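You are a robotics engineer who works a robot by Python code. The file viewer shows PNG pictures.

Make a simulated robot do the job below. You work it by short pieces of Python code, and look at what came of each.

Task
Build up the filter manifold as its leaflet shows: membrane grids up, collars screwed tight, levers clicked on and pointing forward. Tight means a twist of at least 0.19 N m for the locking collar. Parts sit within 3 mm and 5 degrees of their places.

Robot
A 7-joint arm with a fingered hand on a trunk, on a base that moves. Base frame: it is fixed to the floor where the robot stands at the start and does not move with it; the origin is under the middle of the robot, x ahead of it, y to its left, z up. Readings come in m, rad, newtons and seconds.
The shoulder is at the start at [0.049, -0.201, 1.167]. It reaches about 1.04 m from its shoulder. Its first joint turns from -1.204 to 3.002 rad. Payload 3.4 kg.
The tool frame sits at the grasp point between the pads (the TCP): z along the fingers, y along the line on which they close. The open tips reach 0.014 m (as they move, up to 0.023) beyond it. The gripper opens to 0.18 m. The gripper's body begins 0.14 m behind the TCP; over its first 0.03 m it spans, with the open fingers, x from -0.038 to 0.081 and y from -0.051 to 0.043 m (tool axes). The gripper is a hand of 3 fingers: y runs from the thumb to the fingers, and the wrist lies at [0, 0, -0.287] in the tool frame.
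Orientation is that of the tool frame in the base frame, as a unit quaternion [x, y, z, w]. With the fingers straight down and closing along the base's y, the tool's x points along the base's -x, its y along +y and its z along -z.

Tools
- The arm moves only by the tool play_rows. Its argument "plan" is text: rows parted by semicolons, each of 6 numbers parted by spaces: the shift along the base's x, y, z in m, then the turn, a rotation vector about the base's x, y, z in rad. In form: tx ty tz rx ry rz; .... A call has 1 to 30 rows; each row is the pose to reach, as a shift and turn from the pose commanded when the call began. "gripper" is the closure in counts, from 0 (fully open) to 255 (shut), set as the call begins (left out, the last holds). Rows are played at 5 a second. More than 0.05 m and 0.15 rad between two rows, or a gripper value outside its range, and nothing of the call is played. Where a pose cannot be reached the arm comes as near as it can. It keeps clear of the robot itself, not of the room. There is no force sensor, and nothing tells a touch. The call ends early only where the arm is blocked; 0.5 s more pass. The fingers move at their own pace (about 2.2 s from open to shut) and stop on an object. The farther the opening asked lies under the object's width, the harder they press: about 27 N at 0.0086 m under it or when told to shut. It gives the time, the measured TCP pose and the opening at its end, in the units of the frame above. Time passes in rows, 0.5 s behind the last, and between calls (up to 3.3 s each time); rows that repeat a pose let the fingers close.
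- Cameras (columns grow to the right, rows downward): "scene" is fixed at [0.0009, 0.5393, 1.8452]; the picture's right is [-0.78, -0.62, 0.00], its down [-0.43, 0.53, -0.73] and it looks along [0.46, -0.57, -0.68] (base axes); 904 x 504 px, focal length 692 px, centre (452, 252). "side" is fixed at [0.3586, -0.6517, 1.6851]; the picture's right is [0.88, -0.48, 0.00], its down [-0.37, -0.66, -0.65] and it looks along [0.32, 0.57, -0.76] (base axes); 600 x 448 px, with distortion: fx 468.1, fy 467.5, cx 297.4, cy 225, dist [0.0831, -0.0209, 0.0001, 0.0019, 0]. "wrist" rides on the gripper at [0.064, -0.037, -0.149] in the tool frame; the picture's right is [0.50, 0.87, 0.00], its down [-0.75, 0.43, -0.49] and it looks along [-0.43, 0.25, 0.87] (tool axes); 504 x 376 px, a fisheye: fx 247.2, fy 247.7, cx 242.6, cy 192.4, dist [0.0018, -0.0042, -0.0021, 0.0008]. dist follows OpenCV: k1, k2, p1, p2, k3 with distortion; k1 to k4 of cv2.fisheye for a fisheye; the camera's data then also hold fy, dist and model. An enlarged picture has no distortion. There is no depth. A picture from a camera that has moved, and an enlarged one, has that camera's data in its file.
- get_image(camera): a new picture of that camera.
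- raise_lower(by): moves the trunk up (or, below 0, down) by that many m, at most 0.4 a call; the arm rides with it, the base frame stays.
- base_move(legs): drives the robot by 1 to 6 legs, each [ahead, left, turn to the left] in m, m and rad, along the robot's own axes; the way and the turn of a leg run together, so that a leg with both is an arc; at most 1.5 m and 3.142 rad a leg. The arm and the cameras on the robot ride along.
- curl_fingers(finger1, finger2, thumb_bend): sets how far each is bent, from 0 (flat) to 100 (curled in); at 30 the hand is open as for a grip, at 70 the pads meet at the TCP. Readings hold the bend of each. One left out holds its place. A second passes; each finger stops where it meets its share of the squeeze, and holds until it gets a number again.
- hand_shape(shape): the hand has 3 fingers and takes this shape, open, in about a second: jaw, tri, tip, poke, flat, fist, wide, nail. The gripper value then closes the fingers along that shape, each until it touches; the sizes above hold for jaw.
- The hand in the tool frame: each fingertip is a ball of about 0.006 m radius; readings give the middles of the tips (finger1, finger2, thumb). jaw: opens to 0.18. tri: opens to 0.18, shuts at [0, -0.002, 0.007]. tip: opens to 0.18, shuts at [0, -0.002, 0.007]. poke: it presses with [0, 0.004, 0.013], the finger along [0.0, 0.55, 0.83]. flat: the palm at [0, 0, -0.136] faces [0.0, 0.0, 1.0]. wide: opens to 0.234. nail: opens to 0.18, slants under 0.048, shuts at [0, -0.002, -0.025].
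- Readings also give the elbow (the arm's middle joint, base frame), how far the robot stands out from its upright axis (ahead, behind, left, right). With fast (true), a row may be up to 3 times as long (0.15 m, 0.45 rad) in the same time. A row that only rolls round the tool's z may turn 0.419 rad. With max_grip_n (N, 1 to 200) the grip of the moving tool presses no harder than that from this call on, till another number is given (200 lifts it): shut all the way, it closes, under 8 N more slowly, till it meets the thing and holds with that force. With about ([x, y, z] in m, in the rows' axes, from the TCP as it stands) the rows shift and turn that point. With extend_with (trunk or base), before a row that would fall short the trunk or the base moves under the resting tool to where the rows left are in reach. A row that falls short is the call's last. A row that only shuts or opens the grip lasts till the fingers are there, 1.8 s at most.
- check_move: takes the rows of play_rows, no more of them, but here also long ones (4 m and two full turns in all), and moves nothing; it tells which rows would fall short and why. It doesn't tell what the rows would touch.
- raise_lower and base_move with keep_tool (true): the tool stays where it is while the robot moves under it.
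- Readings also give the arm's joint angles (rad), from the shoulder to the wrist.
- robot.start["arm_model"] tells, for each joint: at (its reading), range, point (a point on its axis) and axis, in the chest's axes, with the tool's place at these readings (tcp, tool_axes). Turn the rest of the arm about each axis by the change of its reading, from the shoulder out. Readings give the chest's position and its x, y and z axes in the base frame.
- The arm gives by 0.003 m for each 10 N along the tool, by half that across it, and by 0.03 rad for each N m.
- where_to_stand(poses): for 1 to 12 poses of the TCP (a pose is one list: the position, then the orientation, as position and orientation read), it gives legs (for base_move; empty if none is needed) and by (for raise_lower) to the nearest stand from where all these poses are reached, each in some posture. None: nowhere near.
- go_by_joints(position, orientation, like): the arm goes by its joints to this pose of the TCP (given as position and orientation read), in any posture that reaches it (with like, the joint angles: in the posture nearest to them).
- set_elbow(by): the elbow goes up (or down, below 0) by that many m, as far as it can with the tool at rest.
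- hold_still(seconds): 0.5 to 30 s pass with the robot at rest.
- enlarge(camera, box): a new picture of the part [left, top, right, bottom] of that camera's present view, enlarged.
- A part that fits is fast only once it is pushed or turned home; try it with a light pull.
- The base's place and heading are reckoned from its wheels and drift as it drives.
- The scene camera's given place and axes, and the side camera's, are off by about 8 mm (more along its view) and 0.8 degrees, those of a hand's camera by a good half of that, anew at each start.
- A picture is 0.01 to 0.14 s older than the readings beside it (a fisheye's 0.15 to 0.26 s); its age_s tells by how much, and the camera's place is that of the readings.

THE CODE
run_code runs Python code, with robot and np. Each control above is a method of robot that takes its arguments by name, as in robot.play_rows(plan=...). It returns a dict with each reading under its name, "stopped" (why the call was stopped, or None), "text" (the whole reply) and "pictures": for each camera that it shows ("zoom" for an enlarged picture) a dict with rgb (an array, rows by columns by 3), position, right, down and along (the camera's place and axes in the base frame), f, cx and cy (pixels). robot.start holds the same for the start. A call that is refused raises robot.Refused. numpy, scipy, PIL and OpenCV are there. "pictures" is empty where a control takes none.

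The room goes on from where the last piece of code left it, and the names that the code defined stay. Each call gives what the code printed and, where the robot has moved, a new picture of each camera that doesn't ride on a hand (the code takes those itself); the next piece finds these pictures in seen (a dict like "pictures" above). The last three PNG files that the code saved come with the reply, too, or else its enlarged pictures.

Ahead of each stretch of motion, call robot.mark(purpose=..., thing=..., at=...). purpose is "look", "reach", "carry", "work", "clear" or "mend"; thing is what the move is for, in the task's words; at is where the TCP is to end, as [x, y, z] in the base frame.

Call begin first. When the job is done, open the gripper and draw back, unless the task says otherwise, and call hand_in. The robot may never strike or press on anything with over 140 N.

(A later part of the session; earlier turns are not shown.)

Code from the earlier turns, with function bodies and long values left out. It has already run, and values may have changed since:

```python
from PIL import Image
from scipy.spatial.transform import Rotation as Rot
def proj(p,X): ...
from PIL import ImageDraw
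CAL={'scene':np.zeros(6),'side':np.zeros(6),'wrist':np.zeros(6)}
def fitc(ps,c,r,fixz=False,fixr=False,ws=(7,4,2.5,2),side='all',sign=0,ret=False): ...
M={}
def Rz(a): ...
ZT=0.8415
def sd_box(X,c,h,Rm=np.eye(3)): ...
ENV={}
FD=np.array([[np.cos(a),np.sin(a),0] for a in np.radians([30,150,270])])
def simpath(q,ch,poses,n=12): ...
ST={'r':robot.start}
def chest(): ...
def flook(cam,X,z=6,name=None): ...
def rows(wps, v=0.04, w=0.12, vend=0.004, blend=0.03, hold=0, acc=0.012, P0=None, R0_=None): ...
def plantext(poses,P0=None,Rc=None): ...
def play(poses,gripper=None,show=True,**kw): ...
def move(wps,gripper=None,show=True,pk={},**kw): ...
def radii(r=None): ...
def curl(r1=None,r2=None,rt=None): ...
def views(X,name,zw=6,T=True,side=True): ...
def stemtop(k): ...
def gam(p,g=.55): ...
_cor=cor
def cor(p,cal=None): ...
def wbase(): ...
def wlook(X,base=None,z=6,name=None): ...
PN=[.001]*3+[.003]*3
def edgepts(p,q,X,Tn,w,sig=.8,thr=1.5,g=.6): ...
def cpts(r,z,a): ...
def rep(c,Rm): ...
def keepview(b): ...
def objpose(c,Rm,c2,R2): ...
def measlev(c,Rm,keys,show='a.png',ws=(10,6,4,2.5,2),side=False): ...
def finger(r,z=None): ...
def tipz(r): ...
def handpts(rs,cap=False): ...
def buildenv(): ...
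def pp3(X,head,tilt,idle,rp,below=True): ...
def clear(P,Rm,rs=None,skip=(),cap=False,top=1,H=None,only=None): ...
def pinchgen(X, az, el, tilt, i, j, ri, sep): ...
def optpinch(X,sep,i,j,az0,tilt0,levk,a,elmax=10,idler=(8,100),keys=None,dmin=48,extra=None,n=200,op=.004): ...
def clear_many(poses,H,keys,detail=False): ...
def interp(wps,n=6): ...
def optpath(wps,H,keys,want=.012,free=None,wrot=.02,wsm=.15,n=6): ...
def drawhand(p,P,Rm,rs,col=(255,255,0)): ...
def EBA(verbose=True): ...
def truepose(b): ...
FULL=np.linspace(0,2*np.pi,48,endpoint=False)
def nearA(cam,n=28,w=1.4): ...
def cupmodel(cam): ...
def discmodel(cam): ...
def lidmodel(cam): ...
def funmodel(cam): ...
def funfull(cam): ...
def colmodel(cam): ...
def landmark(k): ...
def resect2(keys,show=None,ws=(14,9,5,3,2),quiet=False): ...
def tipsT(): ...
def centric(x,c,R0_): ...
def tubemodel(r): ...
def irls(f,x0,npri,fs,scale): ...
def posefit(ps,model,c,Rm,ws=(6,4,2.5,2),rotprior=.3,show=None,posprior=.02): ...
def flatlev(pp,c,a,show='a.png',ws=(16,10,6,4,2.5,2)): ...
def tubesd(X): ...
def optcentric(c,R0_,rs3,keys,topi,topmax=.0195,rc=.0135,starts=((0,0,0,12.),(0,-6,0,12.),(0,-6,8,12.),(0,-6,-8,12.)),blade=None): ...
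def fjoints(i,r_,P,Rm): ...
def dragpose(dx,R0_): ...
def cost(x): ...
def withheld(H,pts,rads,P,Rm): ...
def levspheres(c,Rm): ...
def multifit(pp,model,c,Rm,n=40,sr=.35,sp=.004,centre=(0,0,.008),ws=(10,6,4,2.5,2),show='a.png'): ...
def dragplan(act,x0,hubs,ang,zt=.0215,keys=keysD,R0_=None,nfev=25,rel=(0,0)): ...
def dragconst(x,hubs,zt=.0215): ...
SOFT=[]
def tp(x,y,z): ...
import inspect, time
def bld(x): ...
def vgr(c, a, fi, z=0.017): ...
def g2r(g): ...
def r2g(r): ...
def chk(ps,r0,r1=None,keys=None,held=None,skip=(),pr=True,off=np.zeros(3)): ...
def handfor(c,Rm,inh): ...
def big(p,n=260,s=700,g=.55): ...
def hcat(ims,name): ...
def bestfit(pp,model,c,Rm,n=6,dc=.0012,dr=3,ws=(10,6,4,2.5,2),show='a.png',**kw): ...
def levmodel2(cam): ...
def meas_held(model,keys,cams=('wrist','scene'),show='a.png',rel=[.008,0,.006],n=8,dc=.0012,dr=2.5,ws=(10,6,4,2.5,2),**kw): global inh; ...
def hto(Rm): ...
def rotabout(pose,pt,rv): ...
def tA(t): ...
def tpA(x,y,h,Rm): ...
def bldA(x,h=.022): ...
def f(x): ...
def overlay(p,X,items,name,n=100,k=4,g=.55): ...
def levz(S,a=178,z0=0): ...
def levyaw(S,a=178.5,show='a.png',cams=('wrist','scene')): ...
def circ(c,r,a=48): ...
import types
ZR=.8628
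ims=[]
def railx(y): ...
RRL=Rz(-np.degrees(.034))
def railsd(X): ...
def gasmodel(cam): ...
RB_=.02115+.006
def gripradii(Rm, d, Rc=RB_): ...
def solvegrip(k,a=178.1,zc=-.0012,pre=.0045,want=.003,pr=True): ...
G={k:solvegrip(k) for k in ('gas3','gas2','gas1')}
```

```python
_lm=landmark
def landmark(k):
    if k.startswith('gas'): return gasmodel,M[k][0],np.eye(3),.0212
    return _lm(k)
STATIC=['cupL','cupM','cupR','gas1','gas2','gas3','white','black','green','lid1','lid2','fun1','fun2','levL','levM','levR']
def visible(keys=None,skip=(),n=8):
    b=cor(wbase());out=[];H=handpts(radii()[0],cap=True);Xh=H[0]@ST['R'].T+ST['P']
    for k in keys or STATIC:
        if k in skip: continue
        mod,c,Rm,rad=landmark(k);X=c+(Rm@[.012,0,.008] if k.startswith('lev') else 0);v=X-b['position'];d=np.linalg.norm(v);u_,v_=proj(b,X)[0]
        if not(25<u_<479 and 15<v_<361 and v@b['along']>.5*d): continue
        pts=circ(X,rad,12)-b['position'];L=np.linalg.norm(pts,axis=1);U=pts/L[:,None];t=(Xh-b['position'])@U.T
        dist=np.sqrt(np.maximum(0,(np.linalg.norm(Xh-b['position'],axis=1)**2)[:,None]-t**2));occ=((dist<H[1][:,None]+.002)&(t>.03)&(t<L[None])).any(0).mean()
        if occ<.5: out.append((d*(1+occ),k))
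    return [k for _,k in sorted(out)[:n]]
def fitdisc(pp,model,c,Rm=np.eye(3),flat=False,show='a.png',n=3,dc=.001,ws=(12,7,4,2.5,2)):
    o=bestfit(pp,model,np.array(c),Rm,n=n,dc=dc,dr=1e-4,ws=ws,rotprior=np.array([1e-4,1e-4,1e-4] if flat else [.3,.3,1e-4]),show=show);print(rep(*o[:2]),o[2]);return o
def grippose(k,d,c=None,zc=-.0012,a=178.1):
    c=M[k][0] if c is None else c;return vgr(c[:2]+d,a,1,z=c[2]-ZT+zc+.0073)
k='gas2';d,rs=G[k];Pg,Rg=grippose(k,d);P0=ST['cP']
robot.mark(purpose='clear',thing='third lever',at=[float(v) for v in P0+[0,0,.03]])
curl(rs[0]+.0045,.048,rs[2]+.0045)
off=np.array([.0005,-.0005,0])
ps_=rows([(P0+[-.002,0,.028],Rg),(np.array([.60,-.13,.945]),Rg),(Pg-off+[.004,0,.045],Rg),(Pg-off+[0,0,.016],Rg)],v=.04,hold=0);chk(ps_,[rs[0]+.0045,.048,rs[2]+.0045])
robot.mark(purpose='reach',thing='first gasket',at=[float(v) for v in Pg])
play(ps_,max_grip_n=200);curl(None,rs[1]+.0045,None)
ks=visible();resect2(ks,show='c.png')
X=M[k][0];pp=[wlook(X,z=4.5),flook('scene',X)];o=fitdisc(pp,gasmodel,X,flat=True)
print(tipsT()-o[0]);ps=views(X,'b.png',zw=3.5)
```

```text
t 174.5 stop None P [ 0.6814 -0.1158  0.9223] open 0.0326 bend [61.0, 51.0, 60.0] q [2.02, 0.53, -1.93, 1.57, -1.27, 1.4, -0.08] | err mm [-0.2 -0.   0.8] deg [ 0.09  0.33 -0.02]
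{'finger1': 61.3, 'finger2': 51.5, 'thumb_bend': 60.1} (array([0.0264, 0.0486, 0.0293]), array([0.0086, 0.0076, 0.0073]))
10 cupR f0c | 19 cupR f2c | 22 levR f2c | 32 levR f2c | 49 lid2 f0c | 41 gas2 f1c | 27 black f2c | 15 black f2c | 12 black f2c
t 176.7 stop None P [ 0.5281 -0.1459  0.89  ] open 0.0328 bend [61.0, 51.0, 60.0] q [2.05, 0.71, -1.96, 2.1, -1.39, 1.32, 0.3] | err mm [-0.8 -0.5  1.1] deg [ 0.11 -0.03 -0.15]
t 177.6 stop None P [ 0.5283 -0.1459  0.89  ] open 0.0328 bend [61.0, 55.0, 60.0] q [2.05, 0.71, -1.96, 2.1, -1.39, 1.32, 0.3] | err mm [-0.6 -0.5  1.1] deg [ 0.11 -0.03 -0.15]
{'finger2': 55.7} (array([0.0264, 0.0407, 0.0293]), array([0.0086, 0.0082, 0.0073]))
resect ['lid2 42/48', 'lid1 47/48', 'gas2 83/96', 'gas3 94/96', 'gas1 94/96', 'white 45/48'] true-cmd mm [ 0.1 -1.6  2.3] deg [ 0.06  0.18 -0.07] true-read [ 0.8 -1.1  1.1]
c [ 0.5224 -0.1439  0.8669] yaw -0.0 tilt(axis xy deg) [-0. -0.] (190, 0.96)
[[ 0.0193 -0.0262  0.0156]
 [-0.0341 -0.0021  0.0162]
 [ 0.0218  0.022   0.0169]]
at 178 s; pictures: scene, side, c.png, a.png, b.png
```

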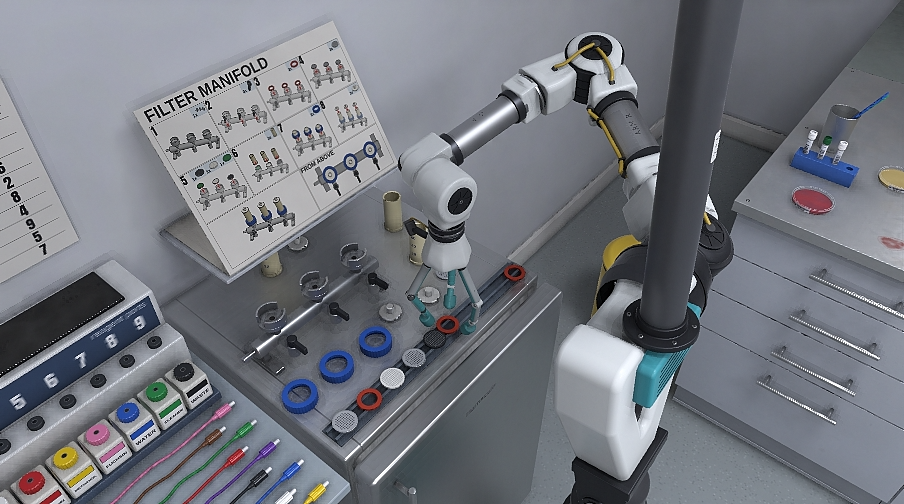

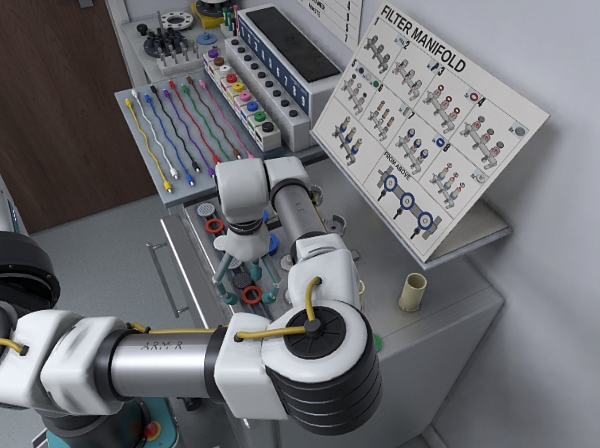

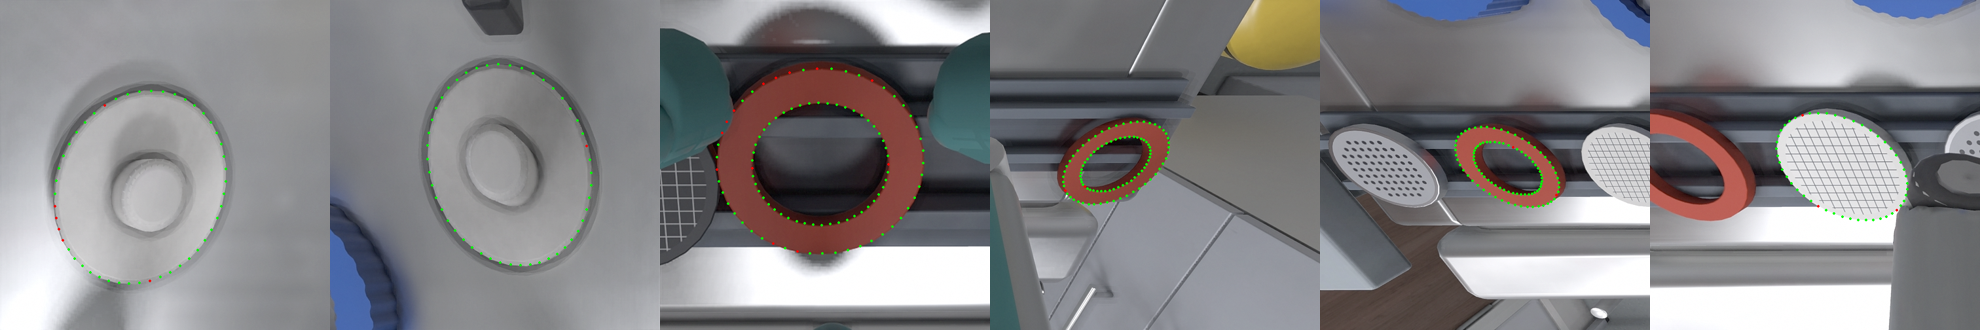

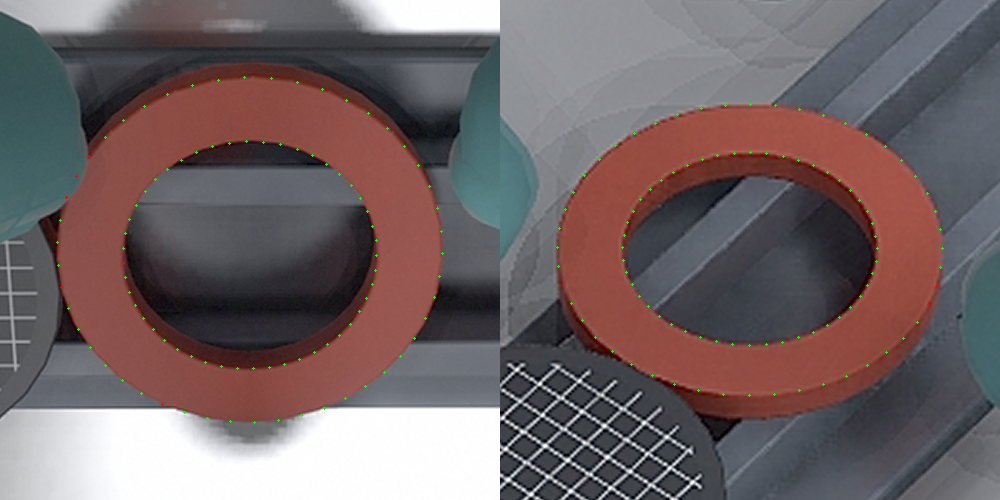

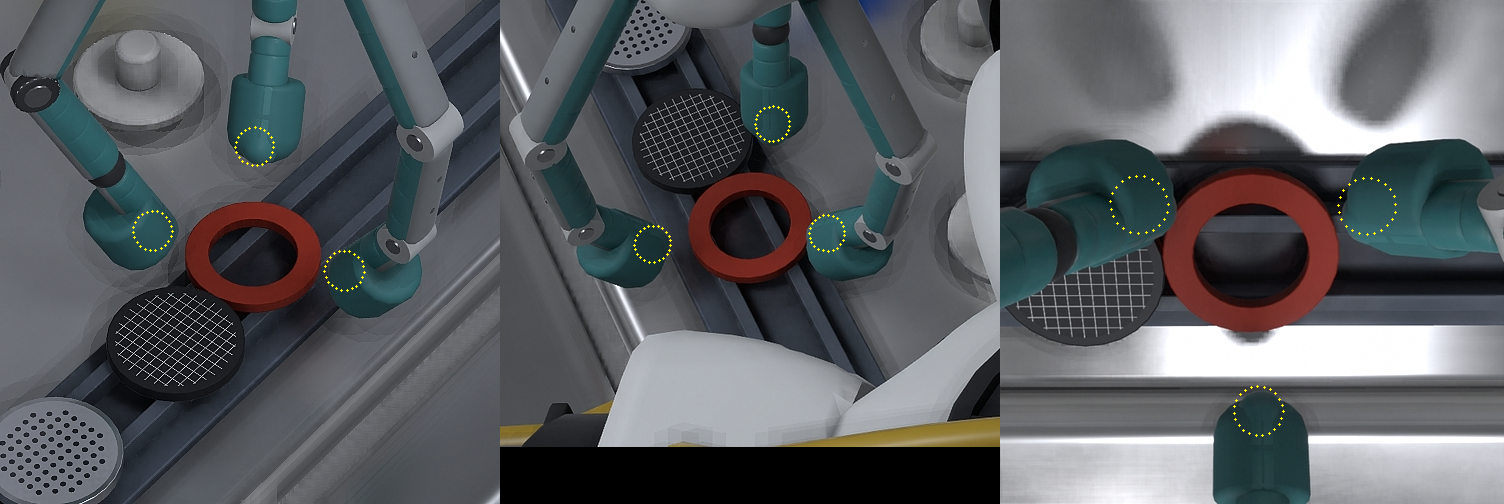

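```python
def goto_true(Pt,Rt,ks=None,tol=(.001,.001,.0008),n=2,v=.008,via=None,quiet=True):
    for i in range(n):
        off=ST['tP']-ST['cP'];D=Rt@ST['tR'].T
        Rc=D@ST['cR'] if np.degrees(np.linalg.norm(Rot.from_matrix(D).as_rotvec()))>.8 else ST['cR']
        move(([(via-off,Rc)] if via is not None and i==0 else [])+[(Pt-off,Rc)],v=v,acc=.005,vend=.002,blend=.004,hold=1,show=False)
        resect2(ks or visible(),quiet=True);e=ST['tP']-Pt;print('t %.1f true-target mm'%ST['r']['t'],np.round(e*1000,1),'read-cmd',np.round((ST['P']-ST['cP'])*1000,1))
        if (np.abs(e)<=tol).all(): break
    return e
goto_true(Pg,Rg,ks,tol=(.0015,.0015,.001))
curl(*(rs-.002));print(rs)
inh=(ST['tR'].T@(o[0]-ST['tP']),ST['tR'].T@np.eye(3))
def heldfit(model,ks,cams=('wrist','scene'),show='a.png',z=4.5,n=3,dc=.001):
    global inh
    resect2(ks,quiet=True);c0=ST['tP']+ST['tR']@inh[0];R0_=ST['tR']@inh[1]
    pp=[wlook(c0,z=z) if c=='wrist' else flook(c,c0) for c in cams]
    c,Rm,q_=fitdisc(pp,model,c0,R0_,show=show,n=n,dc=dc);inh=(ST['tR'].T@(c-ST['tP']),ST['tR'].T@Rm);print('in hand',inh[0].round(4));return c,Rm,pp
c,Rm,pp=heldfit(gasmodel,[x for x in ks if x!=k]);print(tipsT()-c);ps=views(X,'b.png',zw=3.5)
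```

```text
t 179.0 true-target mm [ 1.4  1.5 -2.1] read-cmd [-0.1  0.6 -0.2]
t 179.6 true-target mm [-1.7 -0.7 -1.7] read-cmd [-0.4  0.5  0.1]
t 181.0 stop None P [ 0.5275 -0.1454  0.8727] open 0.0212 bend [64.0, 58.0, 63.0] q [2.04, 0.7, -1.98, 2.1, -1.42, 1.29, 0.3] | err mm [-0.5  0.5 -0. ] deg [ 0.11 -0.03 -0.15]
{'finger1': 64.2, 'finger2': 58.6, 'thumb_bend': 63.0} (array([0.0198, 0.034 , 0.0222]), array([0.0076, 0.0078, 0.0083]))
[0.0216 0.0342 0.0242]
c [ 0.519  -0.1456  0.8678] yaw -0.0 tilt(axis xy deg) [ 0.2 -2.1] (177, 0.75)
in hand [-0.0077  0.0027  0.0046]
[[ 0.0175 -0.0191 -0.0031]
 [-0.026   0.0007 -0.0031]
 [ 0.019   0.0175 -0.0038]]
at 181 s; pictures: scene, side, a.png, b.png
```

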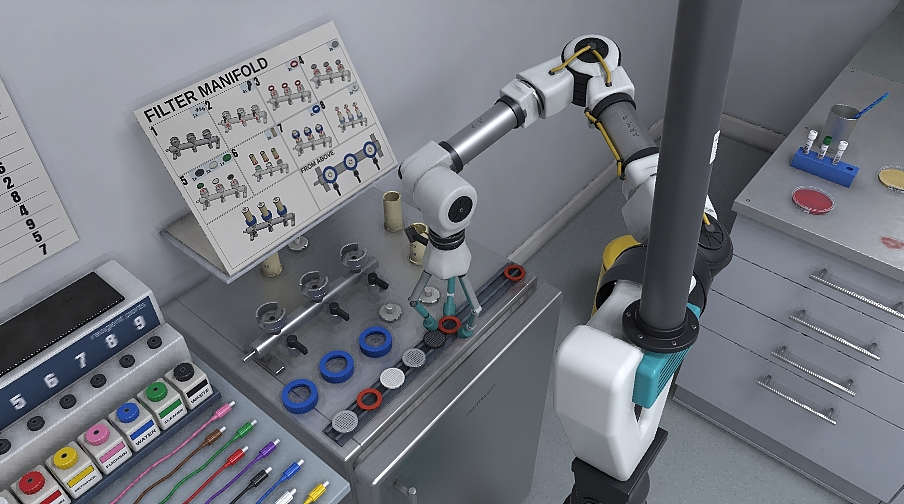

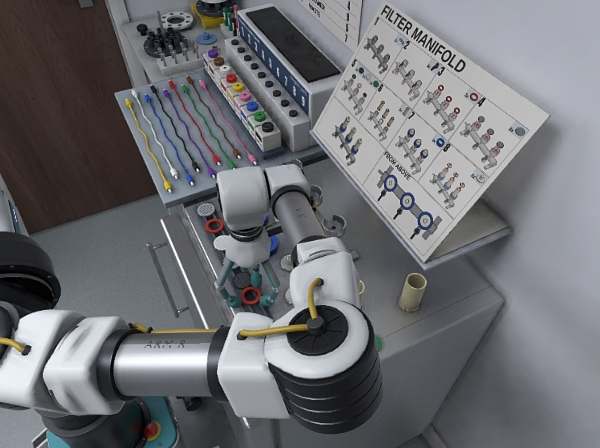

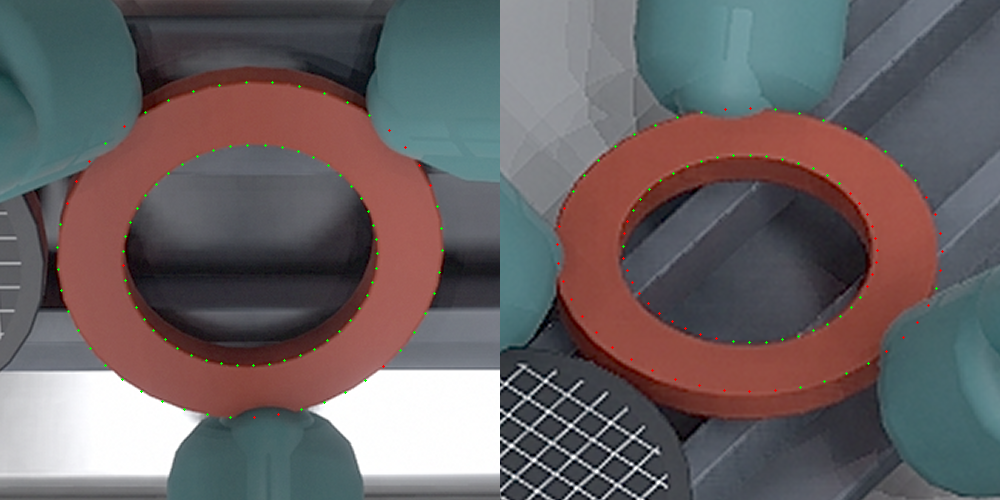

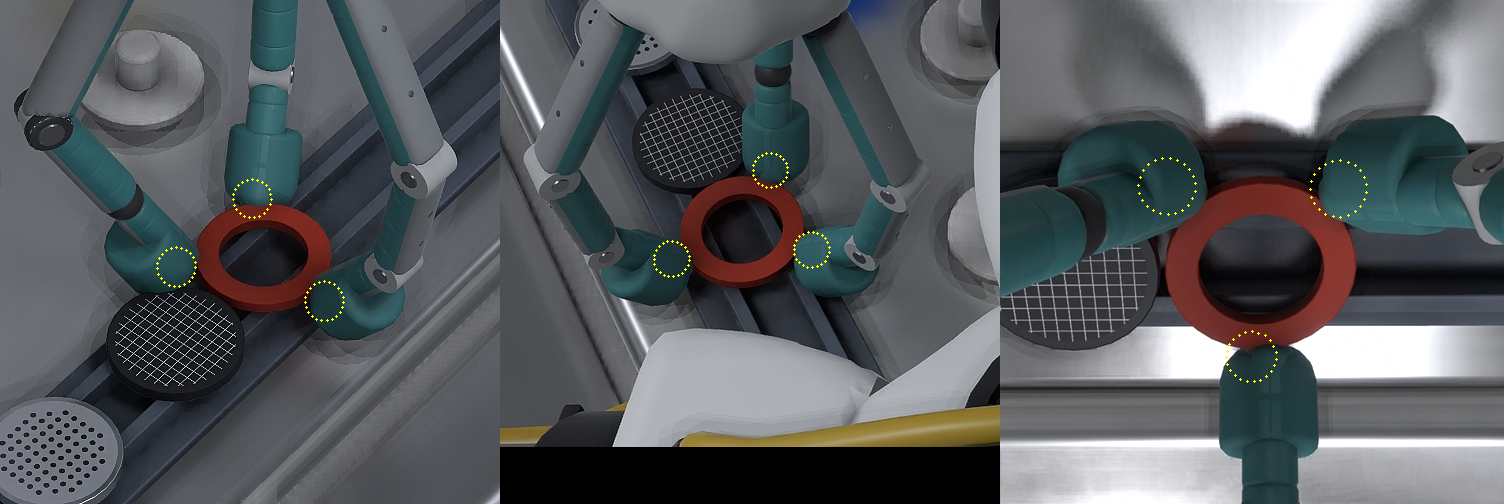

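```python
def discpts(c,r=.0212,t=.004):
    P=np.r_[circ(c-[0,0,t/2],r-t/2,16),[c-[0,0,t/2]]];return P,np.ones(len(P))*t/2
def toHeld(P,R_): return ((np.array(P)-ST['tP'])@ST['tR'],np.array(R_))
def level(Rm):
    z=Rm[:,2];ax=np.cross(z,[0,0,1]);return Rot.from_rotvec(ax/max(np.linalg.norm(ax),1e-9)*np.arcsin(np.linalg.norm(ax))).as_matrix()
def carry_disc(k,S,c,Rm,rs,hov=.004,go=True):
    STATIC.remove(k) if k in STATIC else None;ENV.pop(k,None)
    held=toHeld(*discpts(c));cup=M['cup'+S][0]
    zb=max(.0073-inh[0][2]+.006,.0045)   # ball bottom under the disc's top
    Pt,Rt=handfor(cup+[0,0,zb+hov],Rm,inh);off=np.array([.0008,-.0015,.0003]);P0=ST['cP'];Rt=ST['cR']
    dirn=(Pt-P0)*[1,1,0];L=np.linalg.norm(dirn);dirn/=L
    w=[(P0+[0,0,.025],Rt),(np.array([*(P0+dirn*L*.3)[:2],P0[2]+.075]),Rt),(np.array([*(Pt-dirn*.06)[:2],Pt[2]+.016]),Rt),(Pt-off+[0,0,.01],Rt),(Pt-off,Rt)]
    ps_=rows(w,v=.04,hold=2);m=chk(ps_,rs,held=held,off=off,skip=('rail','table'))
    if go:
        robot.mark(purpose='carry',thing=NAME[k[:3]]+' into cup '+S,at=[float(v) for v in Pt]);play(ps_)
    return ps_,zb
NAME={'gas':'gasket','sup':'support','whi':'white membrane','bla':'black membrane','gre':'green membrane'}
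ps_,zb=carry_disc('gas2','R',c,Rm,rs);print(zb)
ks=visible();print(ks);c,Rm,pp=heldfit(gasmodel,ks);print('to cup mm',(c-M['cupR'][0])*1000,tipsT()-c)
ps=views(c,'b.png',zw=3.5)
```

```text
9 black f2c | 27 black f2c | 45 lid2 f0c | 43 levR f2c | 34 levR f2c | 34 cupR f2c | 18 cupR f2c | 17 cupR f0c | 15 cupR f0c | 8 cupR f0c | 4 cupR f0c | 4 cupR f0c | 4 cupR f0c
t 183.7 stop None P [ 0.736  -0.12    0.9688] open 0.0214 bend [64.0, 58.0, 64.0] q [2.03, 0.46, -1.9, 1.34, -1.23, 1.49, -0.2] | err mm [-0.9 -0.8  0.5] deg [ 0.14  0.08 -0.01]
0.008723819069327978
['cupR', 'fun2', 'cupL', 'levR', 'lid2', 'levL', 'white', 'lid1']
c [ 0.7307 -0.1141  0.9633] yaw 1.3 tilt(axis xy deg) [1.7 3.1] (123, 0.81)
in hand [-0.0089  0.0014  0.0053]
to cup mm [ 0.951   4.8052 11.9809] [[ 0.0176 -0.0203 -0.0017]
 [-0.0257 -0.0017 -0.002 ]
 [ 0.0189  0.0161 -0.0037]]
at 184 s; pictures: scene, side, a.png, b.png
```

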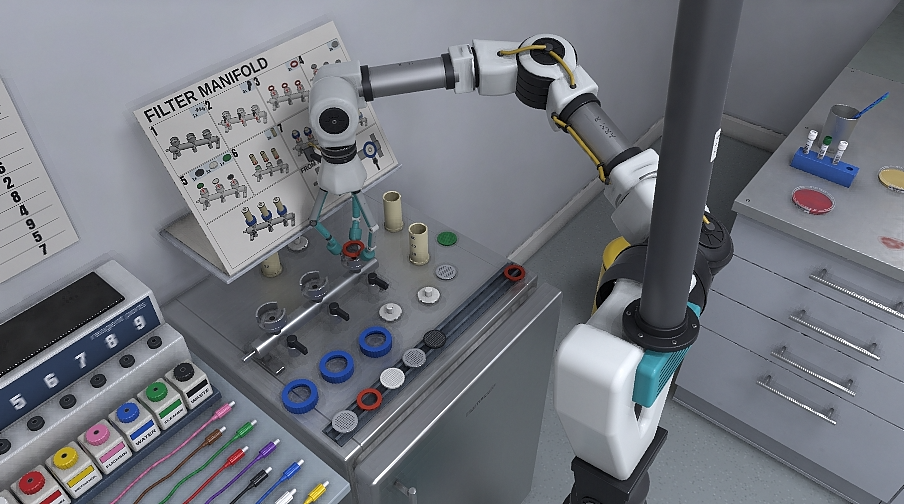

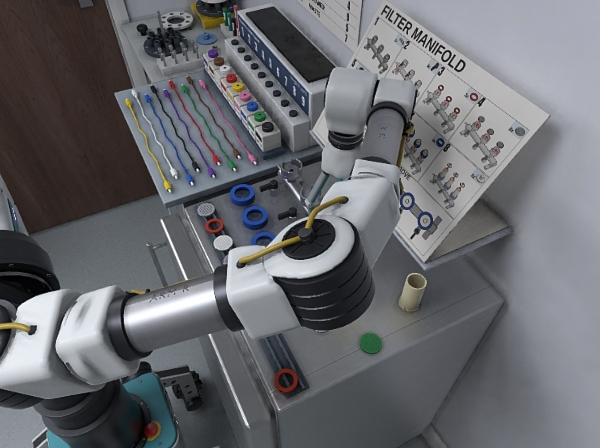

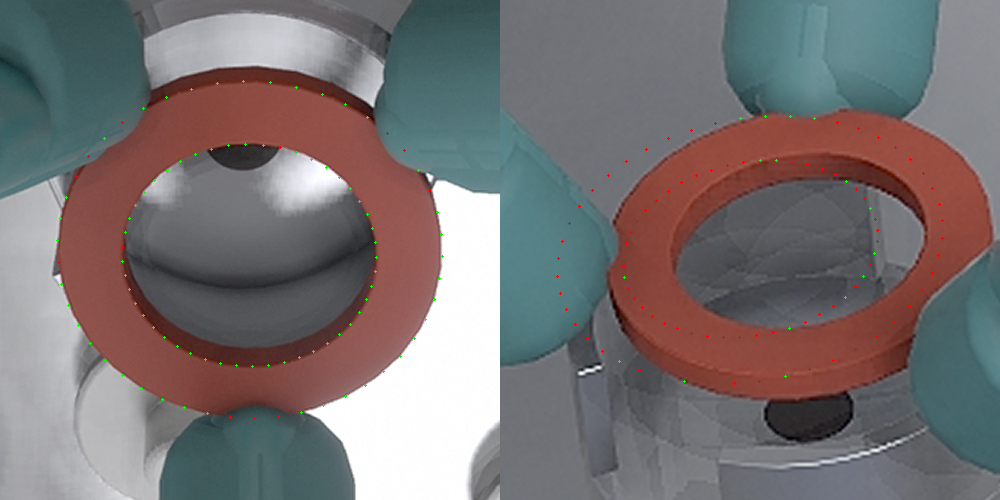

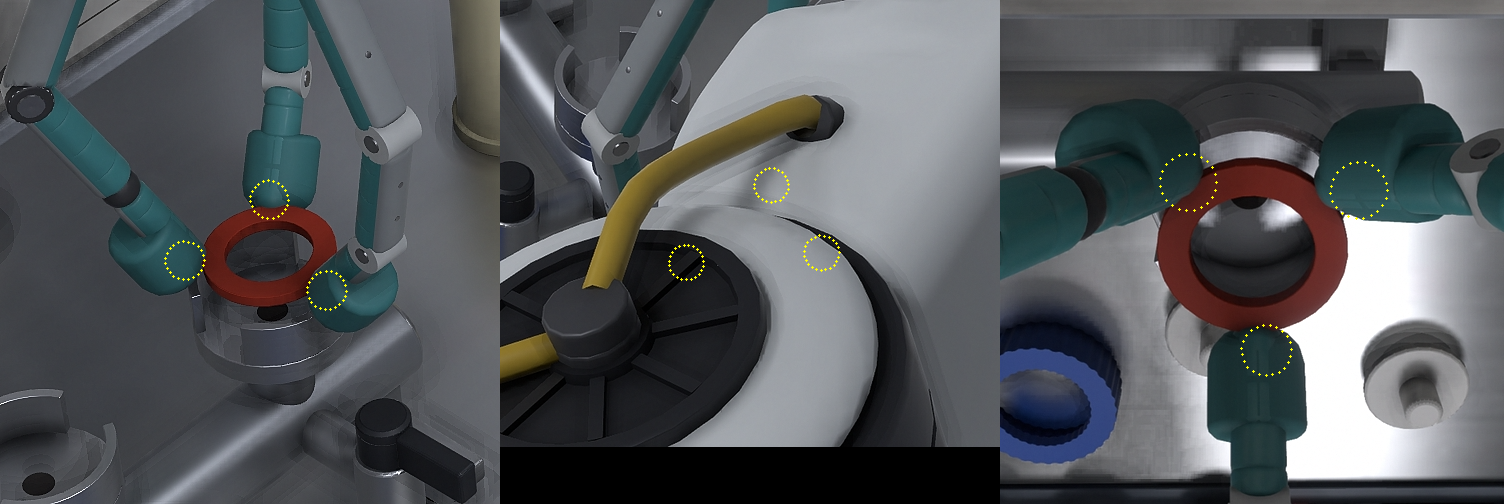

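```python
OCC=[]   # held thing, spheres in the tool frame
def occluded(camP,X,extra=True,grow=.0015):
    H=handpts(radii()[0],cap=True);m=np.array([n not in('cam','palm','wrist') for n in H[2]]) if np.linalg.norm(camP-ST['P'])<.25 else np.ones(len(H[2]),bool)
    C=H[0][m];r=H[1][m]+grow
    if extra and OCC: C=np.r_[C,OCC[0]];r=np.r_[r,OCC[1]]
    C=C@ST['R'].T+ST['P']-camP;V=X-camP;L=np.linalg.norm(V,axis=1);U=V/L[:,None];t=C@U.T
    d2=(C**2).sum(1)[:,None]-t**2
    return ((d2<(r**2)[:,None])&(t>.02)&(t<L[None]-.002)).any(0)
def resect3(keys=None,show=None,quiet=False,skip=()):
    b=wbase();g=b['grp'];g['N']=np.zeros(6);it=[];q0=cor(b)
    for k in (keys or STATIC):
        if k in skip: continue
        mod,c,Rm,rad=landmark(k);X=c+(Rm@[.012,0,.008] if k.startswith('lev') else 0);u,v=proj(q0,X)[0];d=np.linalg.norm(X-b['position'])
        if not(20<u<484 and 10<v<366 and (X-b['position'])@b['along']>0.5*d): continue
        cur=mod(Rm.T@(q0['position']-c));Xs=np.concatenate([a for a,t in cur])@Rm.T+c;Tn=np.concatenate([t for a,t in cur])@Rm.T;vis=~occluded(q0['position'],Xs)
        if vis.mean()<.35: continue
        it.append((d/vis.mean(),k,X,d,rad,Xs[vis],Tn[vis],c))
    it=[(k,wlook(X,b,z=float(np.clip(504/(247/d*rad*3.0),2.,6))),Xs,Tn,c) for _,k,X,d,rad,Xs,Tn,c in sorted(it,key=lambda a:a[0])[:8]]
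    def run(x,ws):
        for w in ws:
            D=[]
            for k,p,X,Tn,c in it:
                q=_cor(p,{'wrist':CAL['wrist']+x});e,n,ok=edgepts(p,q,X,Tn,max(2,w*q['f']/np.linalg.norm(q['position']-c)/5000));D.append((p,X,e,n,ok))
            def f(x): return np.concatenate([x/PN]+[((proj(_cor(p,{'wrist':CAL['wrist']+x}),X[ok])-e[ok])*n[ok]).sum(1)/.8 for p,X,e,n,ok in D if ok.any()])
            x=irls(f,x,6,max(1,w/3),[1e-3]*3+[3e-3]*3)
        return (np.abs(f(x)[6:])<1.5).sum(),x,D
    tot=sum(len(a[2]) for a in it);best=None;rng=np.random.default_rng(0)
    for i in range(8):
        x0=np.zeros(6) if i==0 else ST.get('N0',np.zeros(6)) if i==1 else np.r_[rng.normal(size=3)*.0015,0,0,0]
        o=run(x0,(14,9,5,3,2) if i!=2 else (26,18,12,8,5,3,2))
        if best is None or o[0]>best[0]: best=o
        if i>=1 and best[0]>.8*tot: break
    _,x,D=best;g['N']=x;ST['N0']=x;st=[];ims=[]
    for (k,*_),(p,X,e,n,ok) in zip(it,D):
        uv=proj(cor(p),X);good=ok&(np.abs(((uv-e)*n).sum(1))<1.2);st.append('%s %d/%d'%(k,good.sum(),len(X)))
        if show:
            im=Image.fromarray(gam(p,.7));d=ImageDraw.Draw(im)
            for (u,v),o in zip(uv,good): d.ellipse([u-1.5,v-1.5,u+1.5,v+1.5],fill=(0,255,0) if o else (255,0,0))
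            ims.append(np.array(im.resize((330,330))))
    if show: hcat(ims,show)
    Pt,Rt=truepose(b);ST['tP'],ST['tR']=Pt,Rt;ST['q']=best[0]/tot
    if not quiet or ST['q']<.6: print('resect %.2f'%ST['q'],st,'true-cmd mm',np.round((Pt-ST['cP'])*1000,1),'deg',np.round(np.degrees(Rot.from_matrix(Rt@ST['cR'].T).as_rotvec()),2),'true-read',np.round((Pt-ST['P'])*1000,1))
    return b
def occdisc(r=.0212): 
    c=inh[0];P=np.r_[circ(c,r-.006,14),circ(c,.008,6)];OCC[:]=[P+[0,0,.002],np.ones(len(P))*.0075]
occdisc();t0=time.time();resect3(show='c.png');print(time.time()-t0)
```

```text
resect 0.63 ['fun2 5/48', 'cupL 66/68', 'levL 40/92', 'lid2 39/48', 'white 48/48', 'green 41/41', 'levM 12/53', 'cupM 17/30'] true-cmd mm [-0.3 -3.3  0.6] deg [-0.04  0.43  0.15] true-read [ 0.6 -2.4  0.1]
14.456328392028809
at 184 s; pictures: c.png
```

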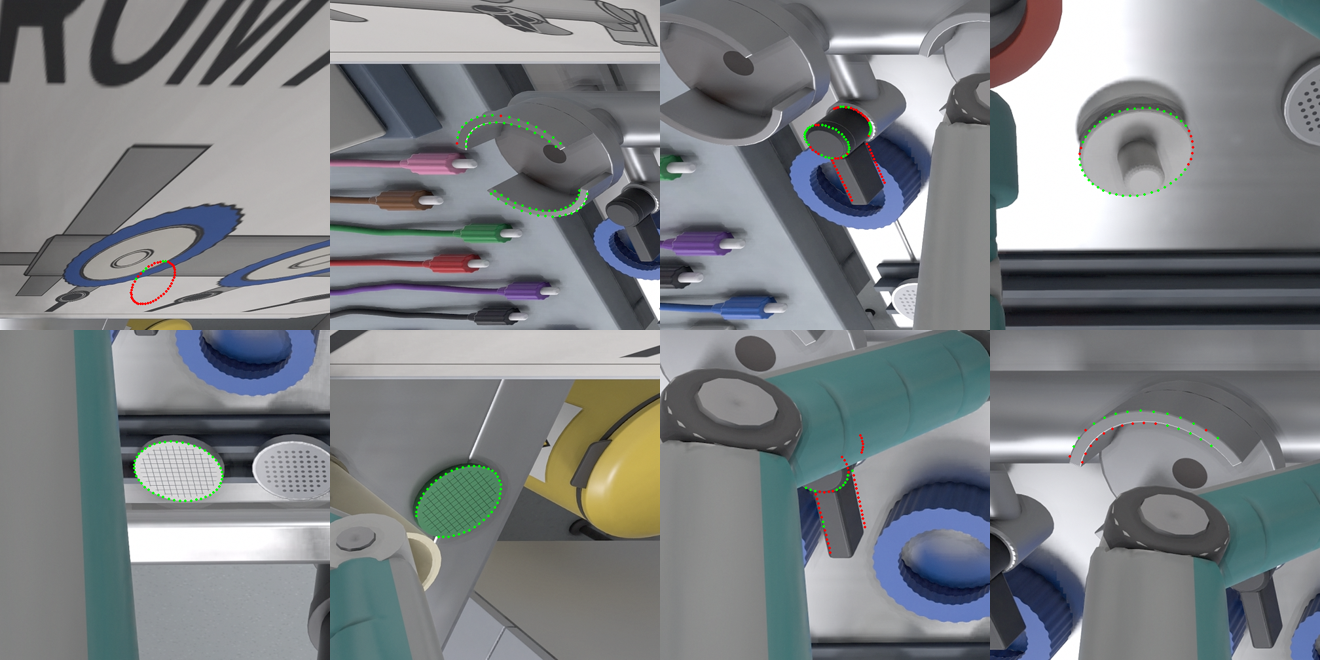

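```python
src=inspect.getsource(resect3).replace("np.concatenate([x/PN]+[((proj(_cor(p,{'wrist':CAL['wrist']+x}),X[ok])-e[ok])*n[ok]).sum(1)/.8 for p,X,e,n,ok in D if ok.any()])","np.concatenate([((proj(_cor(p,{'wrist':CAL['wrist']+x}),X[ok])-e[ok])*n[ok]).sum(1)/.8 for p,X,e,n,ok in D if ok.any()]+[x/PN])").replace("f(x)[6:]","f(x)[:-6]").replace("vis=~occluded(q0['position'],Xs)","vis=~occluded(q0['position'],Xs)&~blocked(q0['position'],Xs,k)")
def blocked(camP,X,k):
    s=np.linspace(.05,.93,45);Pp=camP+(X-camP)[:,None]*s[None,:,None];out=np.zeros(len(X),bool)
    for n,fn in ENV.items():
        if n[:3] in('she','lea','fun','cup','tub') and n[-1:]+n[:2]!=k[-1:]+k[:2]: out|=(fn(Pp)<.001).any(1)
    return out
exec(src);RES3=src
STATIC[:]=[s for s in STATIC if not s.startswith('lev')]
def heldfit(model,cams=('wrist','scene'),show='a.png',z=4.5,n=3,dc=.001,rshow=None,skip=()):
    global inh
    resect3(show=rshow,skip=skip);c0=ST['tP']+ST['tR']@inh[0];R0_=ST['tR']@inh[1]
    pp=[wlook(c0,z=z) if c=='wrist' else flook(c,c0) for c in cams]
    c,Rm,q_=fitdisc(pp,model,c0,R0_,show=show,n=n,dc=dc);inh=(ST['tR'].T@(c-ST['tP']),ST['tR'].T@Rm);print('in hand',inh[0].round(4));return c,Rm,pp
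c,Rm,pp=heldfit(gasmodel,rshow='c.png');cup=M['cupR'][0];print('to cup mm',(c-cup)*1000,tipsT()-c)
def cupover(pp,cup,c,name='b.png'):
    it=[(cup,.02545,'lime'),(cup,.0222,'lime'),(c,.02115,'yellow')]
    hcat([overlay(pp[0],c,it,None,n=180,k=2),overlay(pp[1],c,it,None,n=120,k=3)],name)
cupover(pp,cup,c)
```

```text
resect 0.85 ['cupL 66/68', 'lid2 39/48', 'white 48/48', 'green 41/41', 'cupM 20/30', 'black 8/25'] true-cmd mm [-0.3 -3.4  0.7] deg [0.01 0.41 0.14] true-read [ 0.6 -2.6  0.2]
c [ 0.7278 -0.1189  0.9627] yaw 0.2 tilt(axis xy deg) [1.7 2.4] (178, 0.91)
in hand [-0.0094  0.0015  0.0063]
to cup mm [-1.9639 -0.0617 11.4595] [[ 0.0177 -0.0207 -0.0008]
 [-0.0252 -0.0013 -0.0013]
 [ 0.0198  0.0156 -0.0021]]
at 184 s; pictures: c.png, a.png, b.png
```

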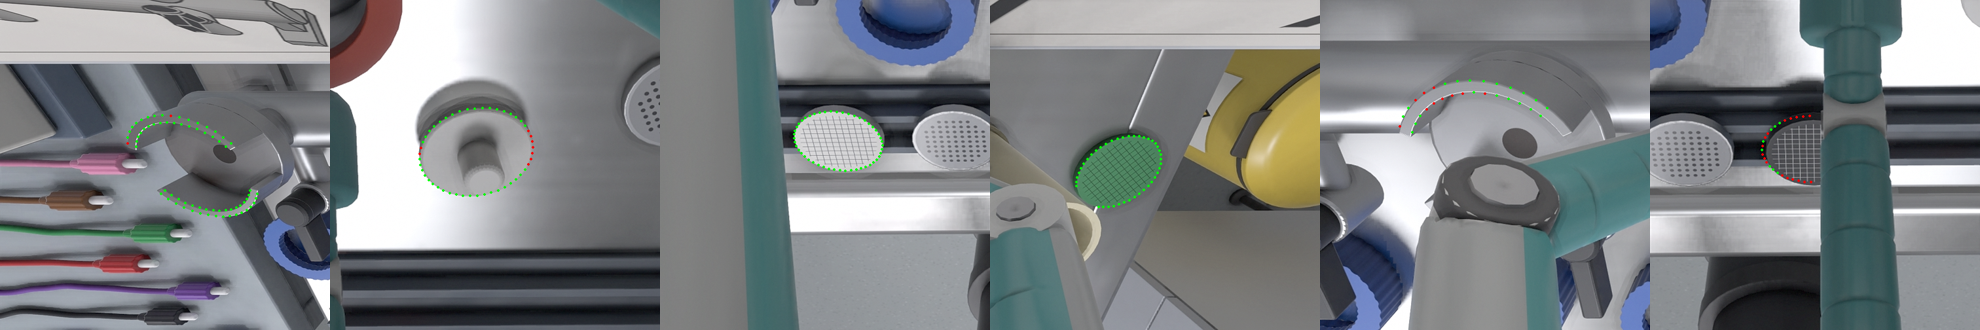

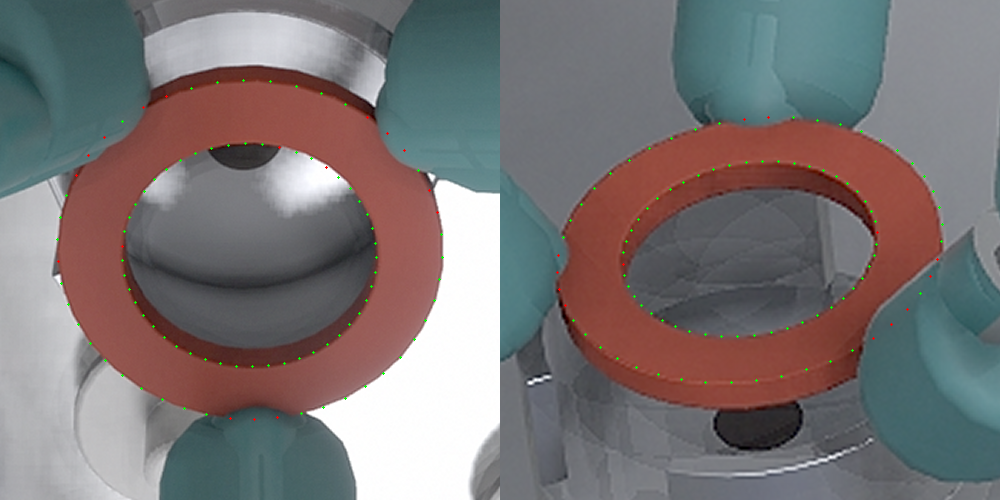

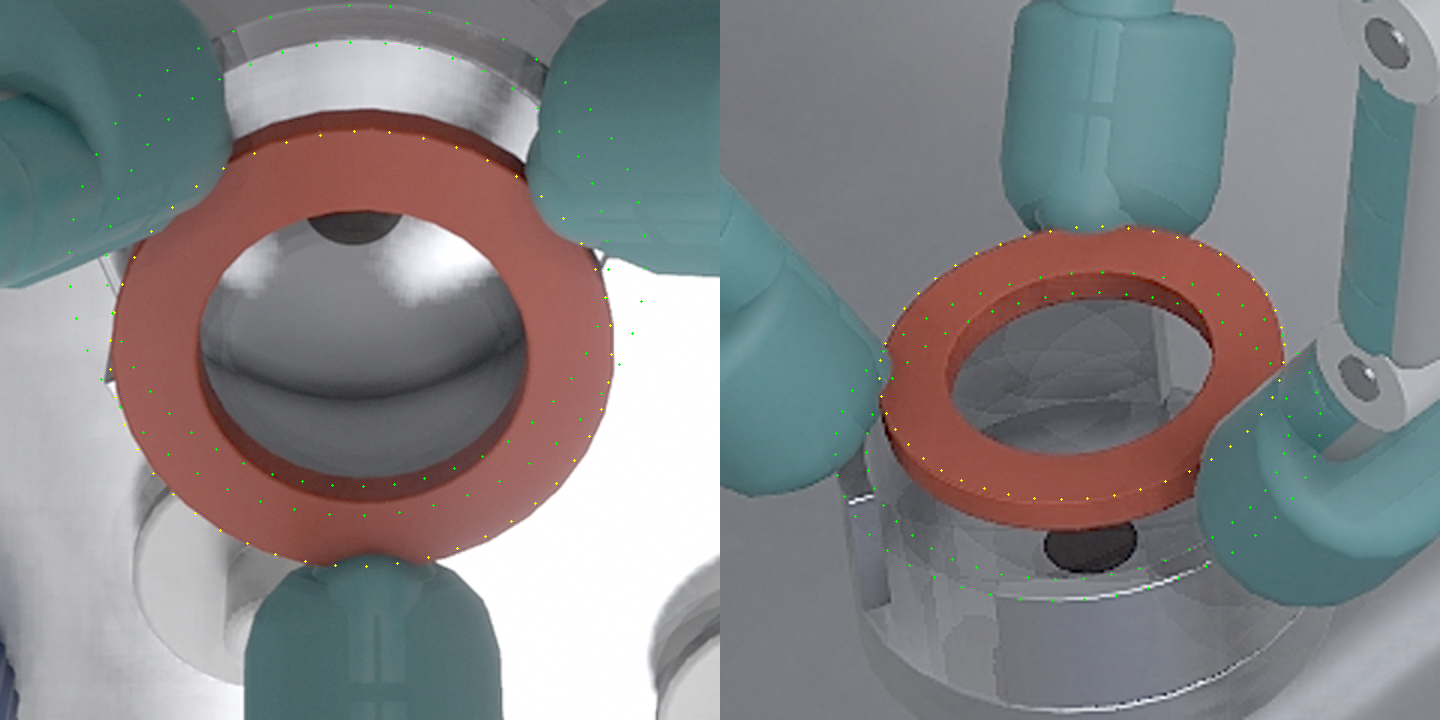

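```python
def center_disc(S,model,c,zt,tol=.0006,n=3):
    cup=M['cup'+S][0]
    for i in range(n):
        e=cup+[0,0,zt]-c
        if np.hypot(*e[:2])<tol and abs(e[2])<.0015: break
        move([(ST['cP']+e,ST['cR'])],v=.003,acc=.003,vend=.002,hold=2,show=False)
        c,Rm,pp=heldfit(model,n=2,dc=.0006);print('t %.1f to cup mm'%ST['r']['t'],((c-cup)*1000).round(1));cupover(pp,cup,c)
    return c
c=center_disc('R',gasmodel,c,.0083,n=2)
```

```text
resect 0.85 ['cupL 63/68', 'lid2 39/48', 'white 48/48', 'green 39/39', 'cupM 24/29', 'black 6/25'] true-cmd mm [ 0.  -2.6  1.3] deg [-0.13  0.18  0.01] true-read [-0.6 -1.3  0.5]
c [ 0.73   -0.1183  0.9598] yaw 0.0 tilt(axis xy deg) [1.1 2.1] (175, 0.94)
in hand [-0.0093  0.0017  0.0066]
t 184.6 to cup mm [0.3 0.6 8.6]
resect 0.85 ['cupL 65/68', 'lid2 40/48', 'white 48/48', 'cupM 22/32', 'green 35/35', 'black 6/23'] true-cmd mm [ 3.8 -1.   0.2] deg [ 0.02  0.12 -0.12] true-read [ 3.2 -0.8  0.1]
c [ 0.7301 -0.1183  0.9595] yaw -0.1 tilt(axis xy deg) [1.3 1.9] (176, 0.82)
in hand [-0.0117  0.0044  0.0056]
t 185.3 to cup mm [0.3 0.6 8.2]
at 185 s; pictures: scene, side, a.png, b.png
```

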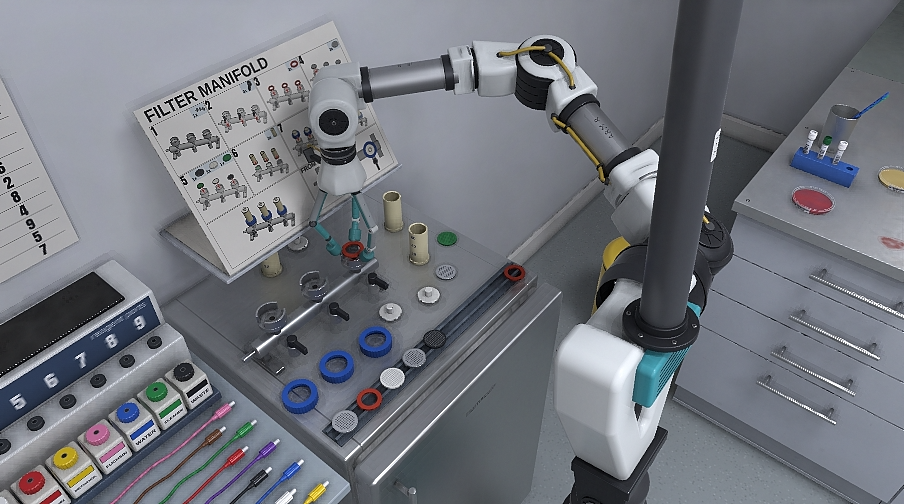

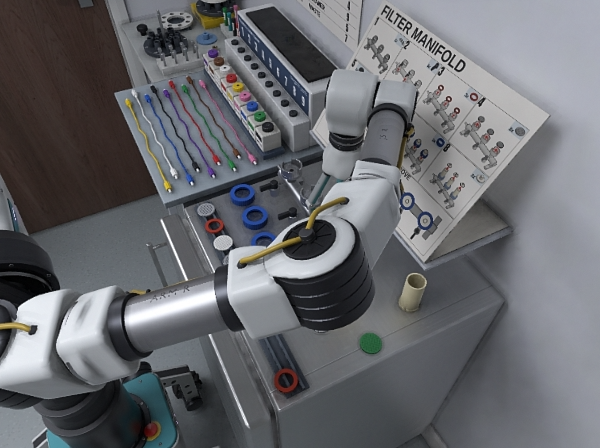

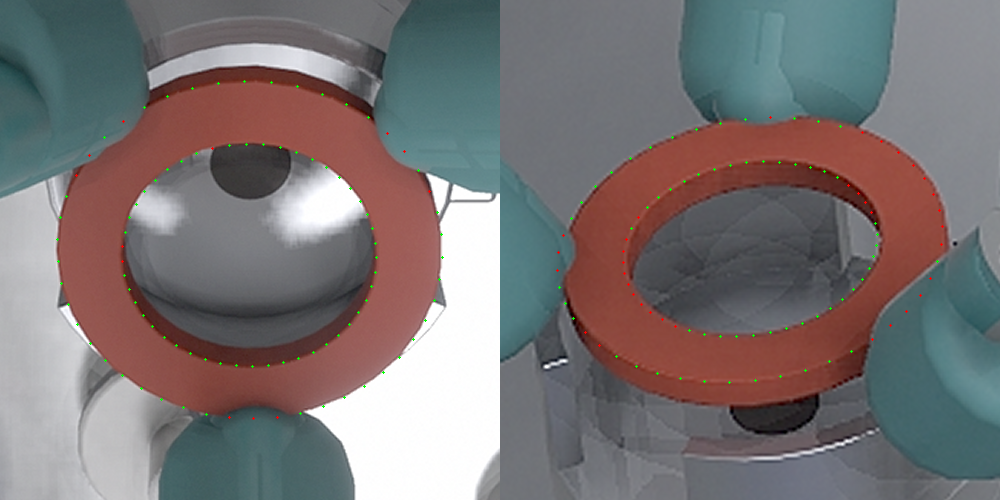

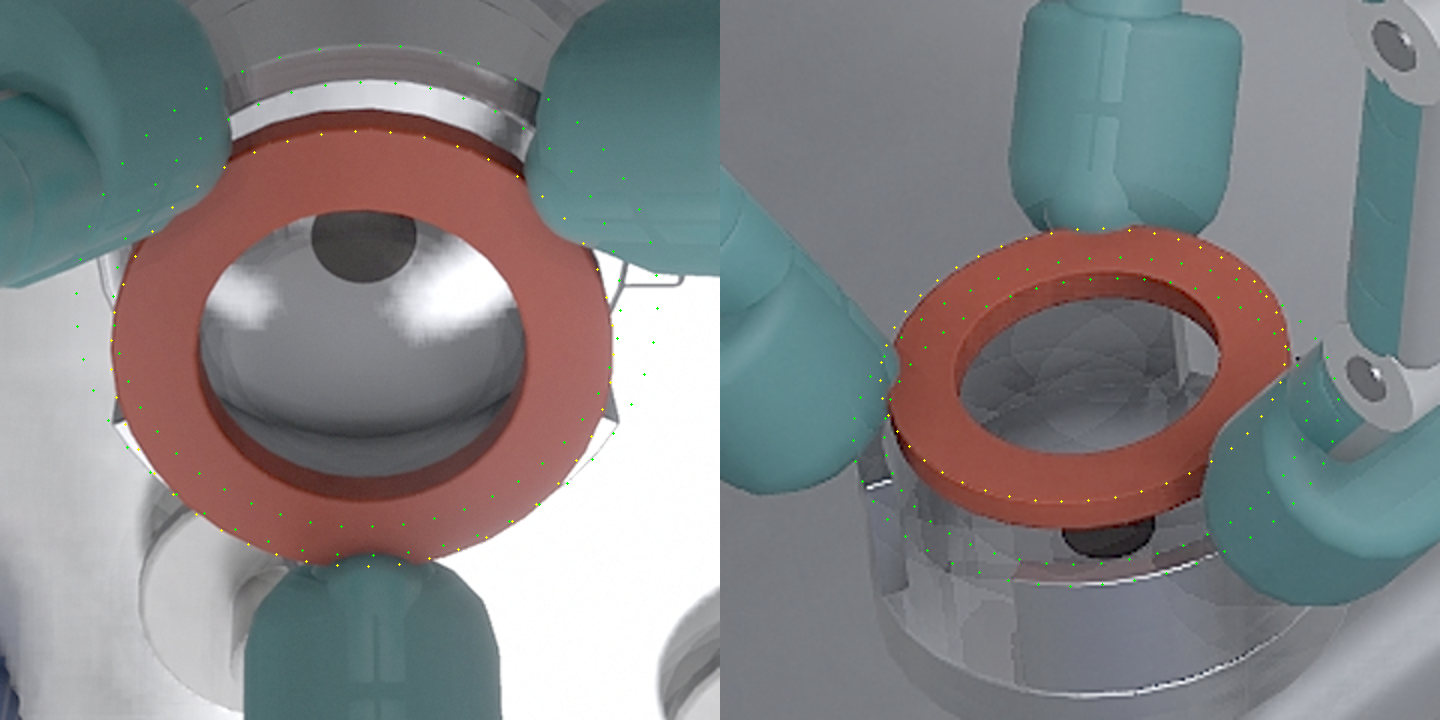

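```python
robot.mark(purpose='clear',thing='gasket in cup R',at=[float(v) for v in ST['cP']])
curl(*(rs+.0025));robot_r=ST['r'];OCC[:]=[]
cup=M['cupR'][0];ps=views(cup-[0,0,.008],'b.png',zw=4.5)
```

```text
t 186.4 stop None P [ 0.7391 -0.12    0.9648] open 0.0299 bend [62.0, 56.0, 61.0] q [2.02, 0.46, -1.9, 1.33, -1.23, 1.48, -0.21] | err mm [ 0.6 -0.3 -0. ] deg [ 0.11 -0.03 -0.15]
{'finger1': 62.2, 'finger2': 56.6, 'thumb_bend': 61.0} (array([0.0237, 0.0385, 0.0274]), array([0.0071, 0.0067, 0.0065]))
at 186 s; pictures: scene, side, b.png
```

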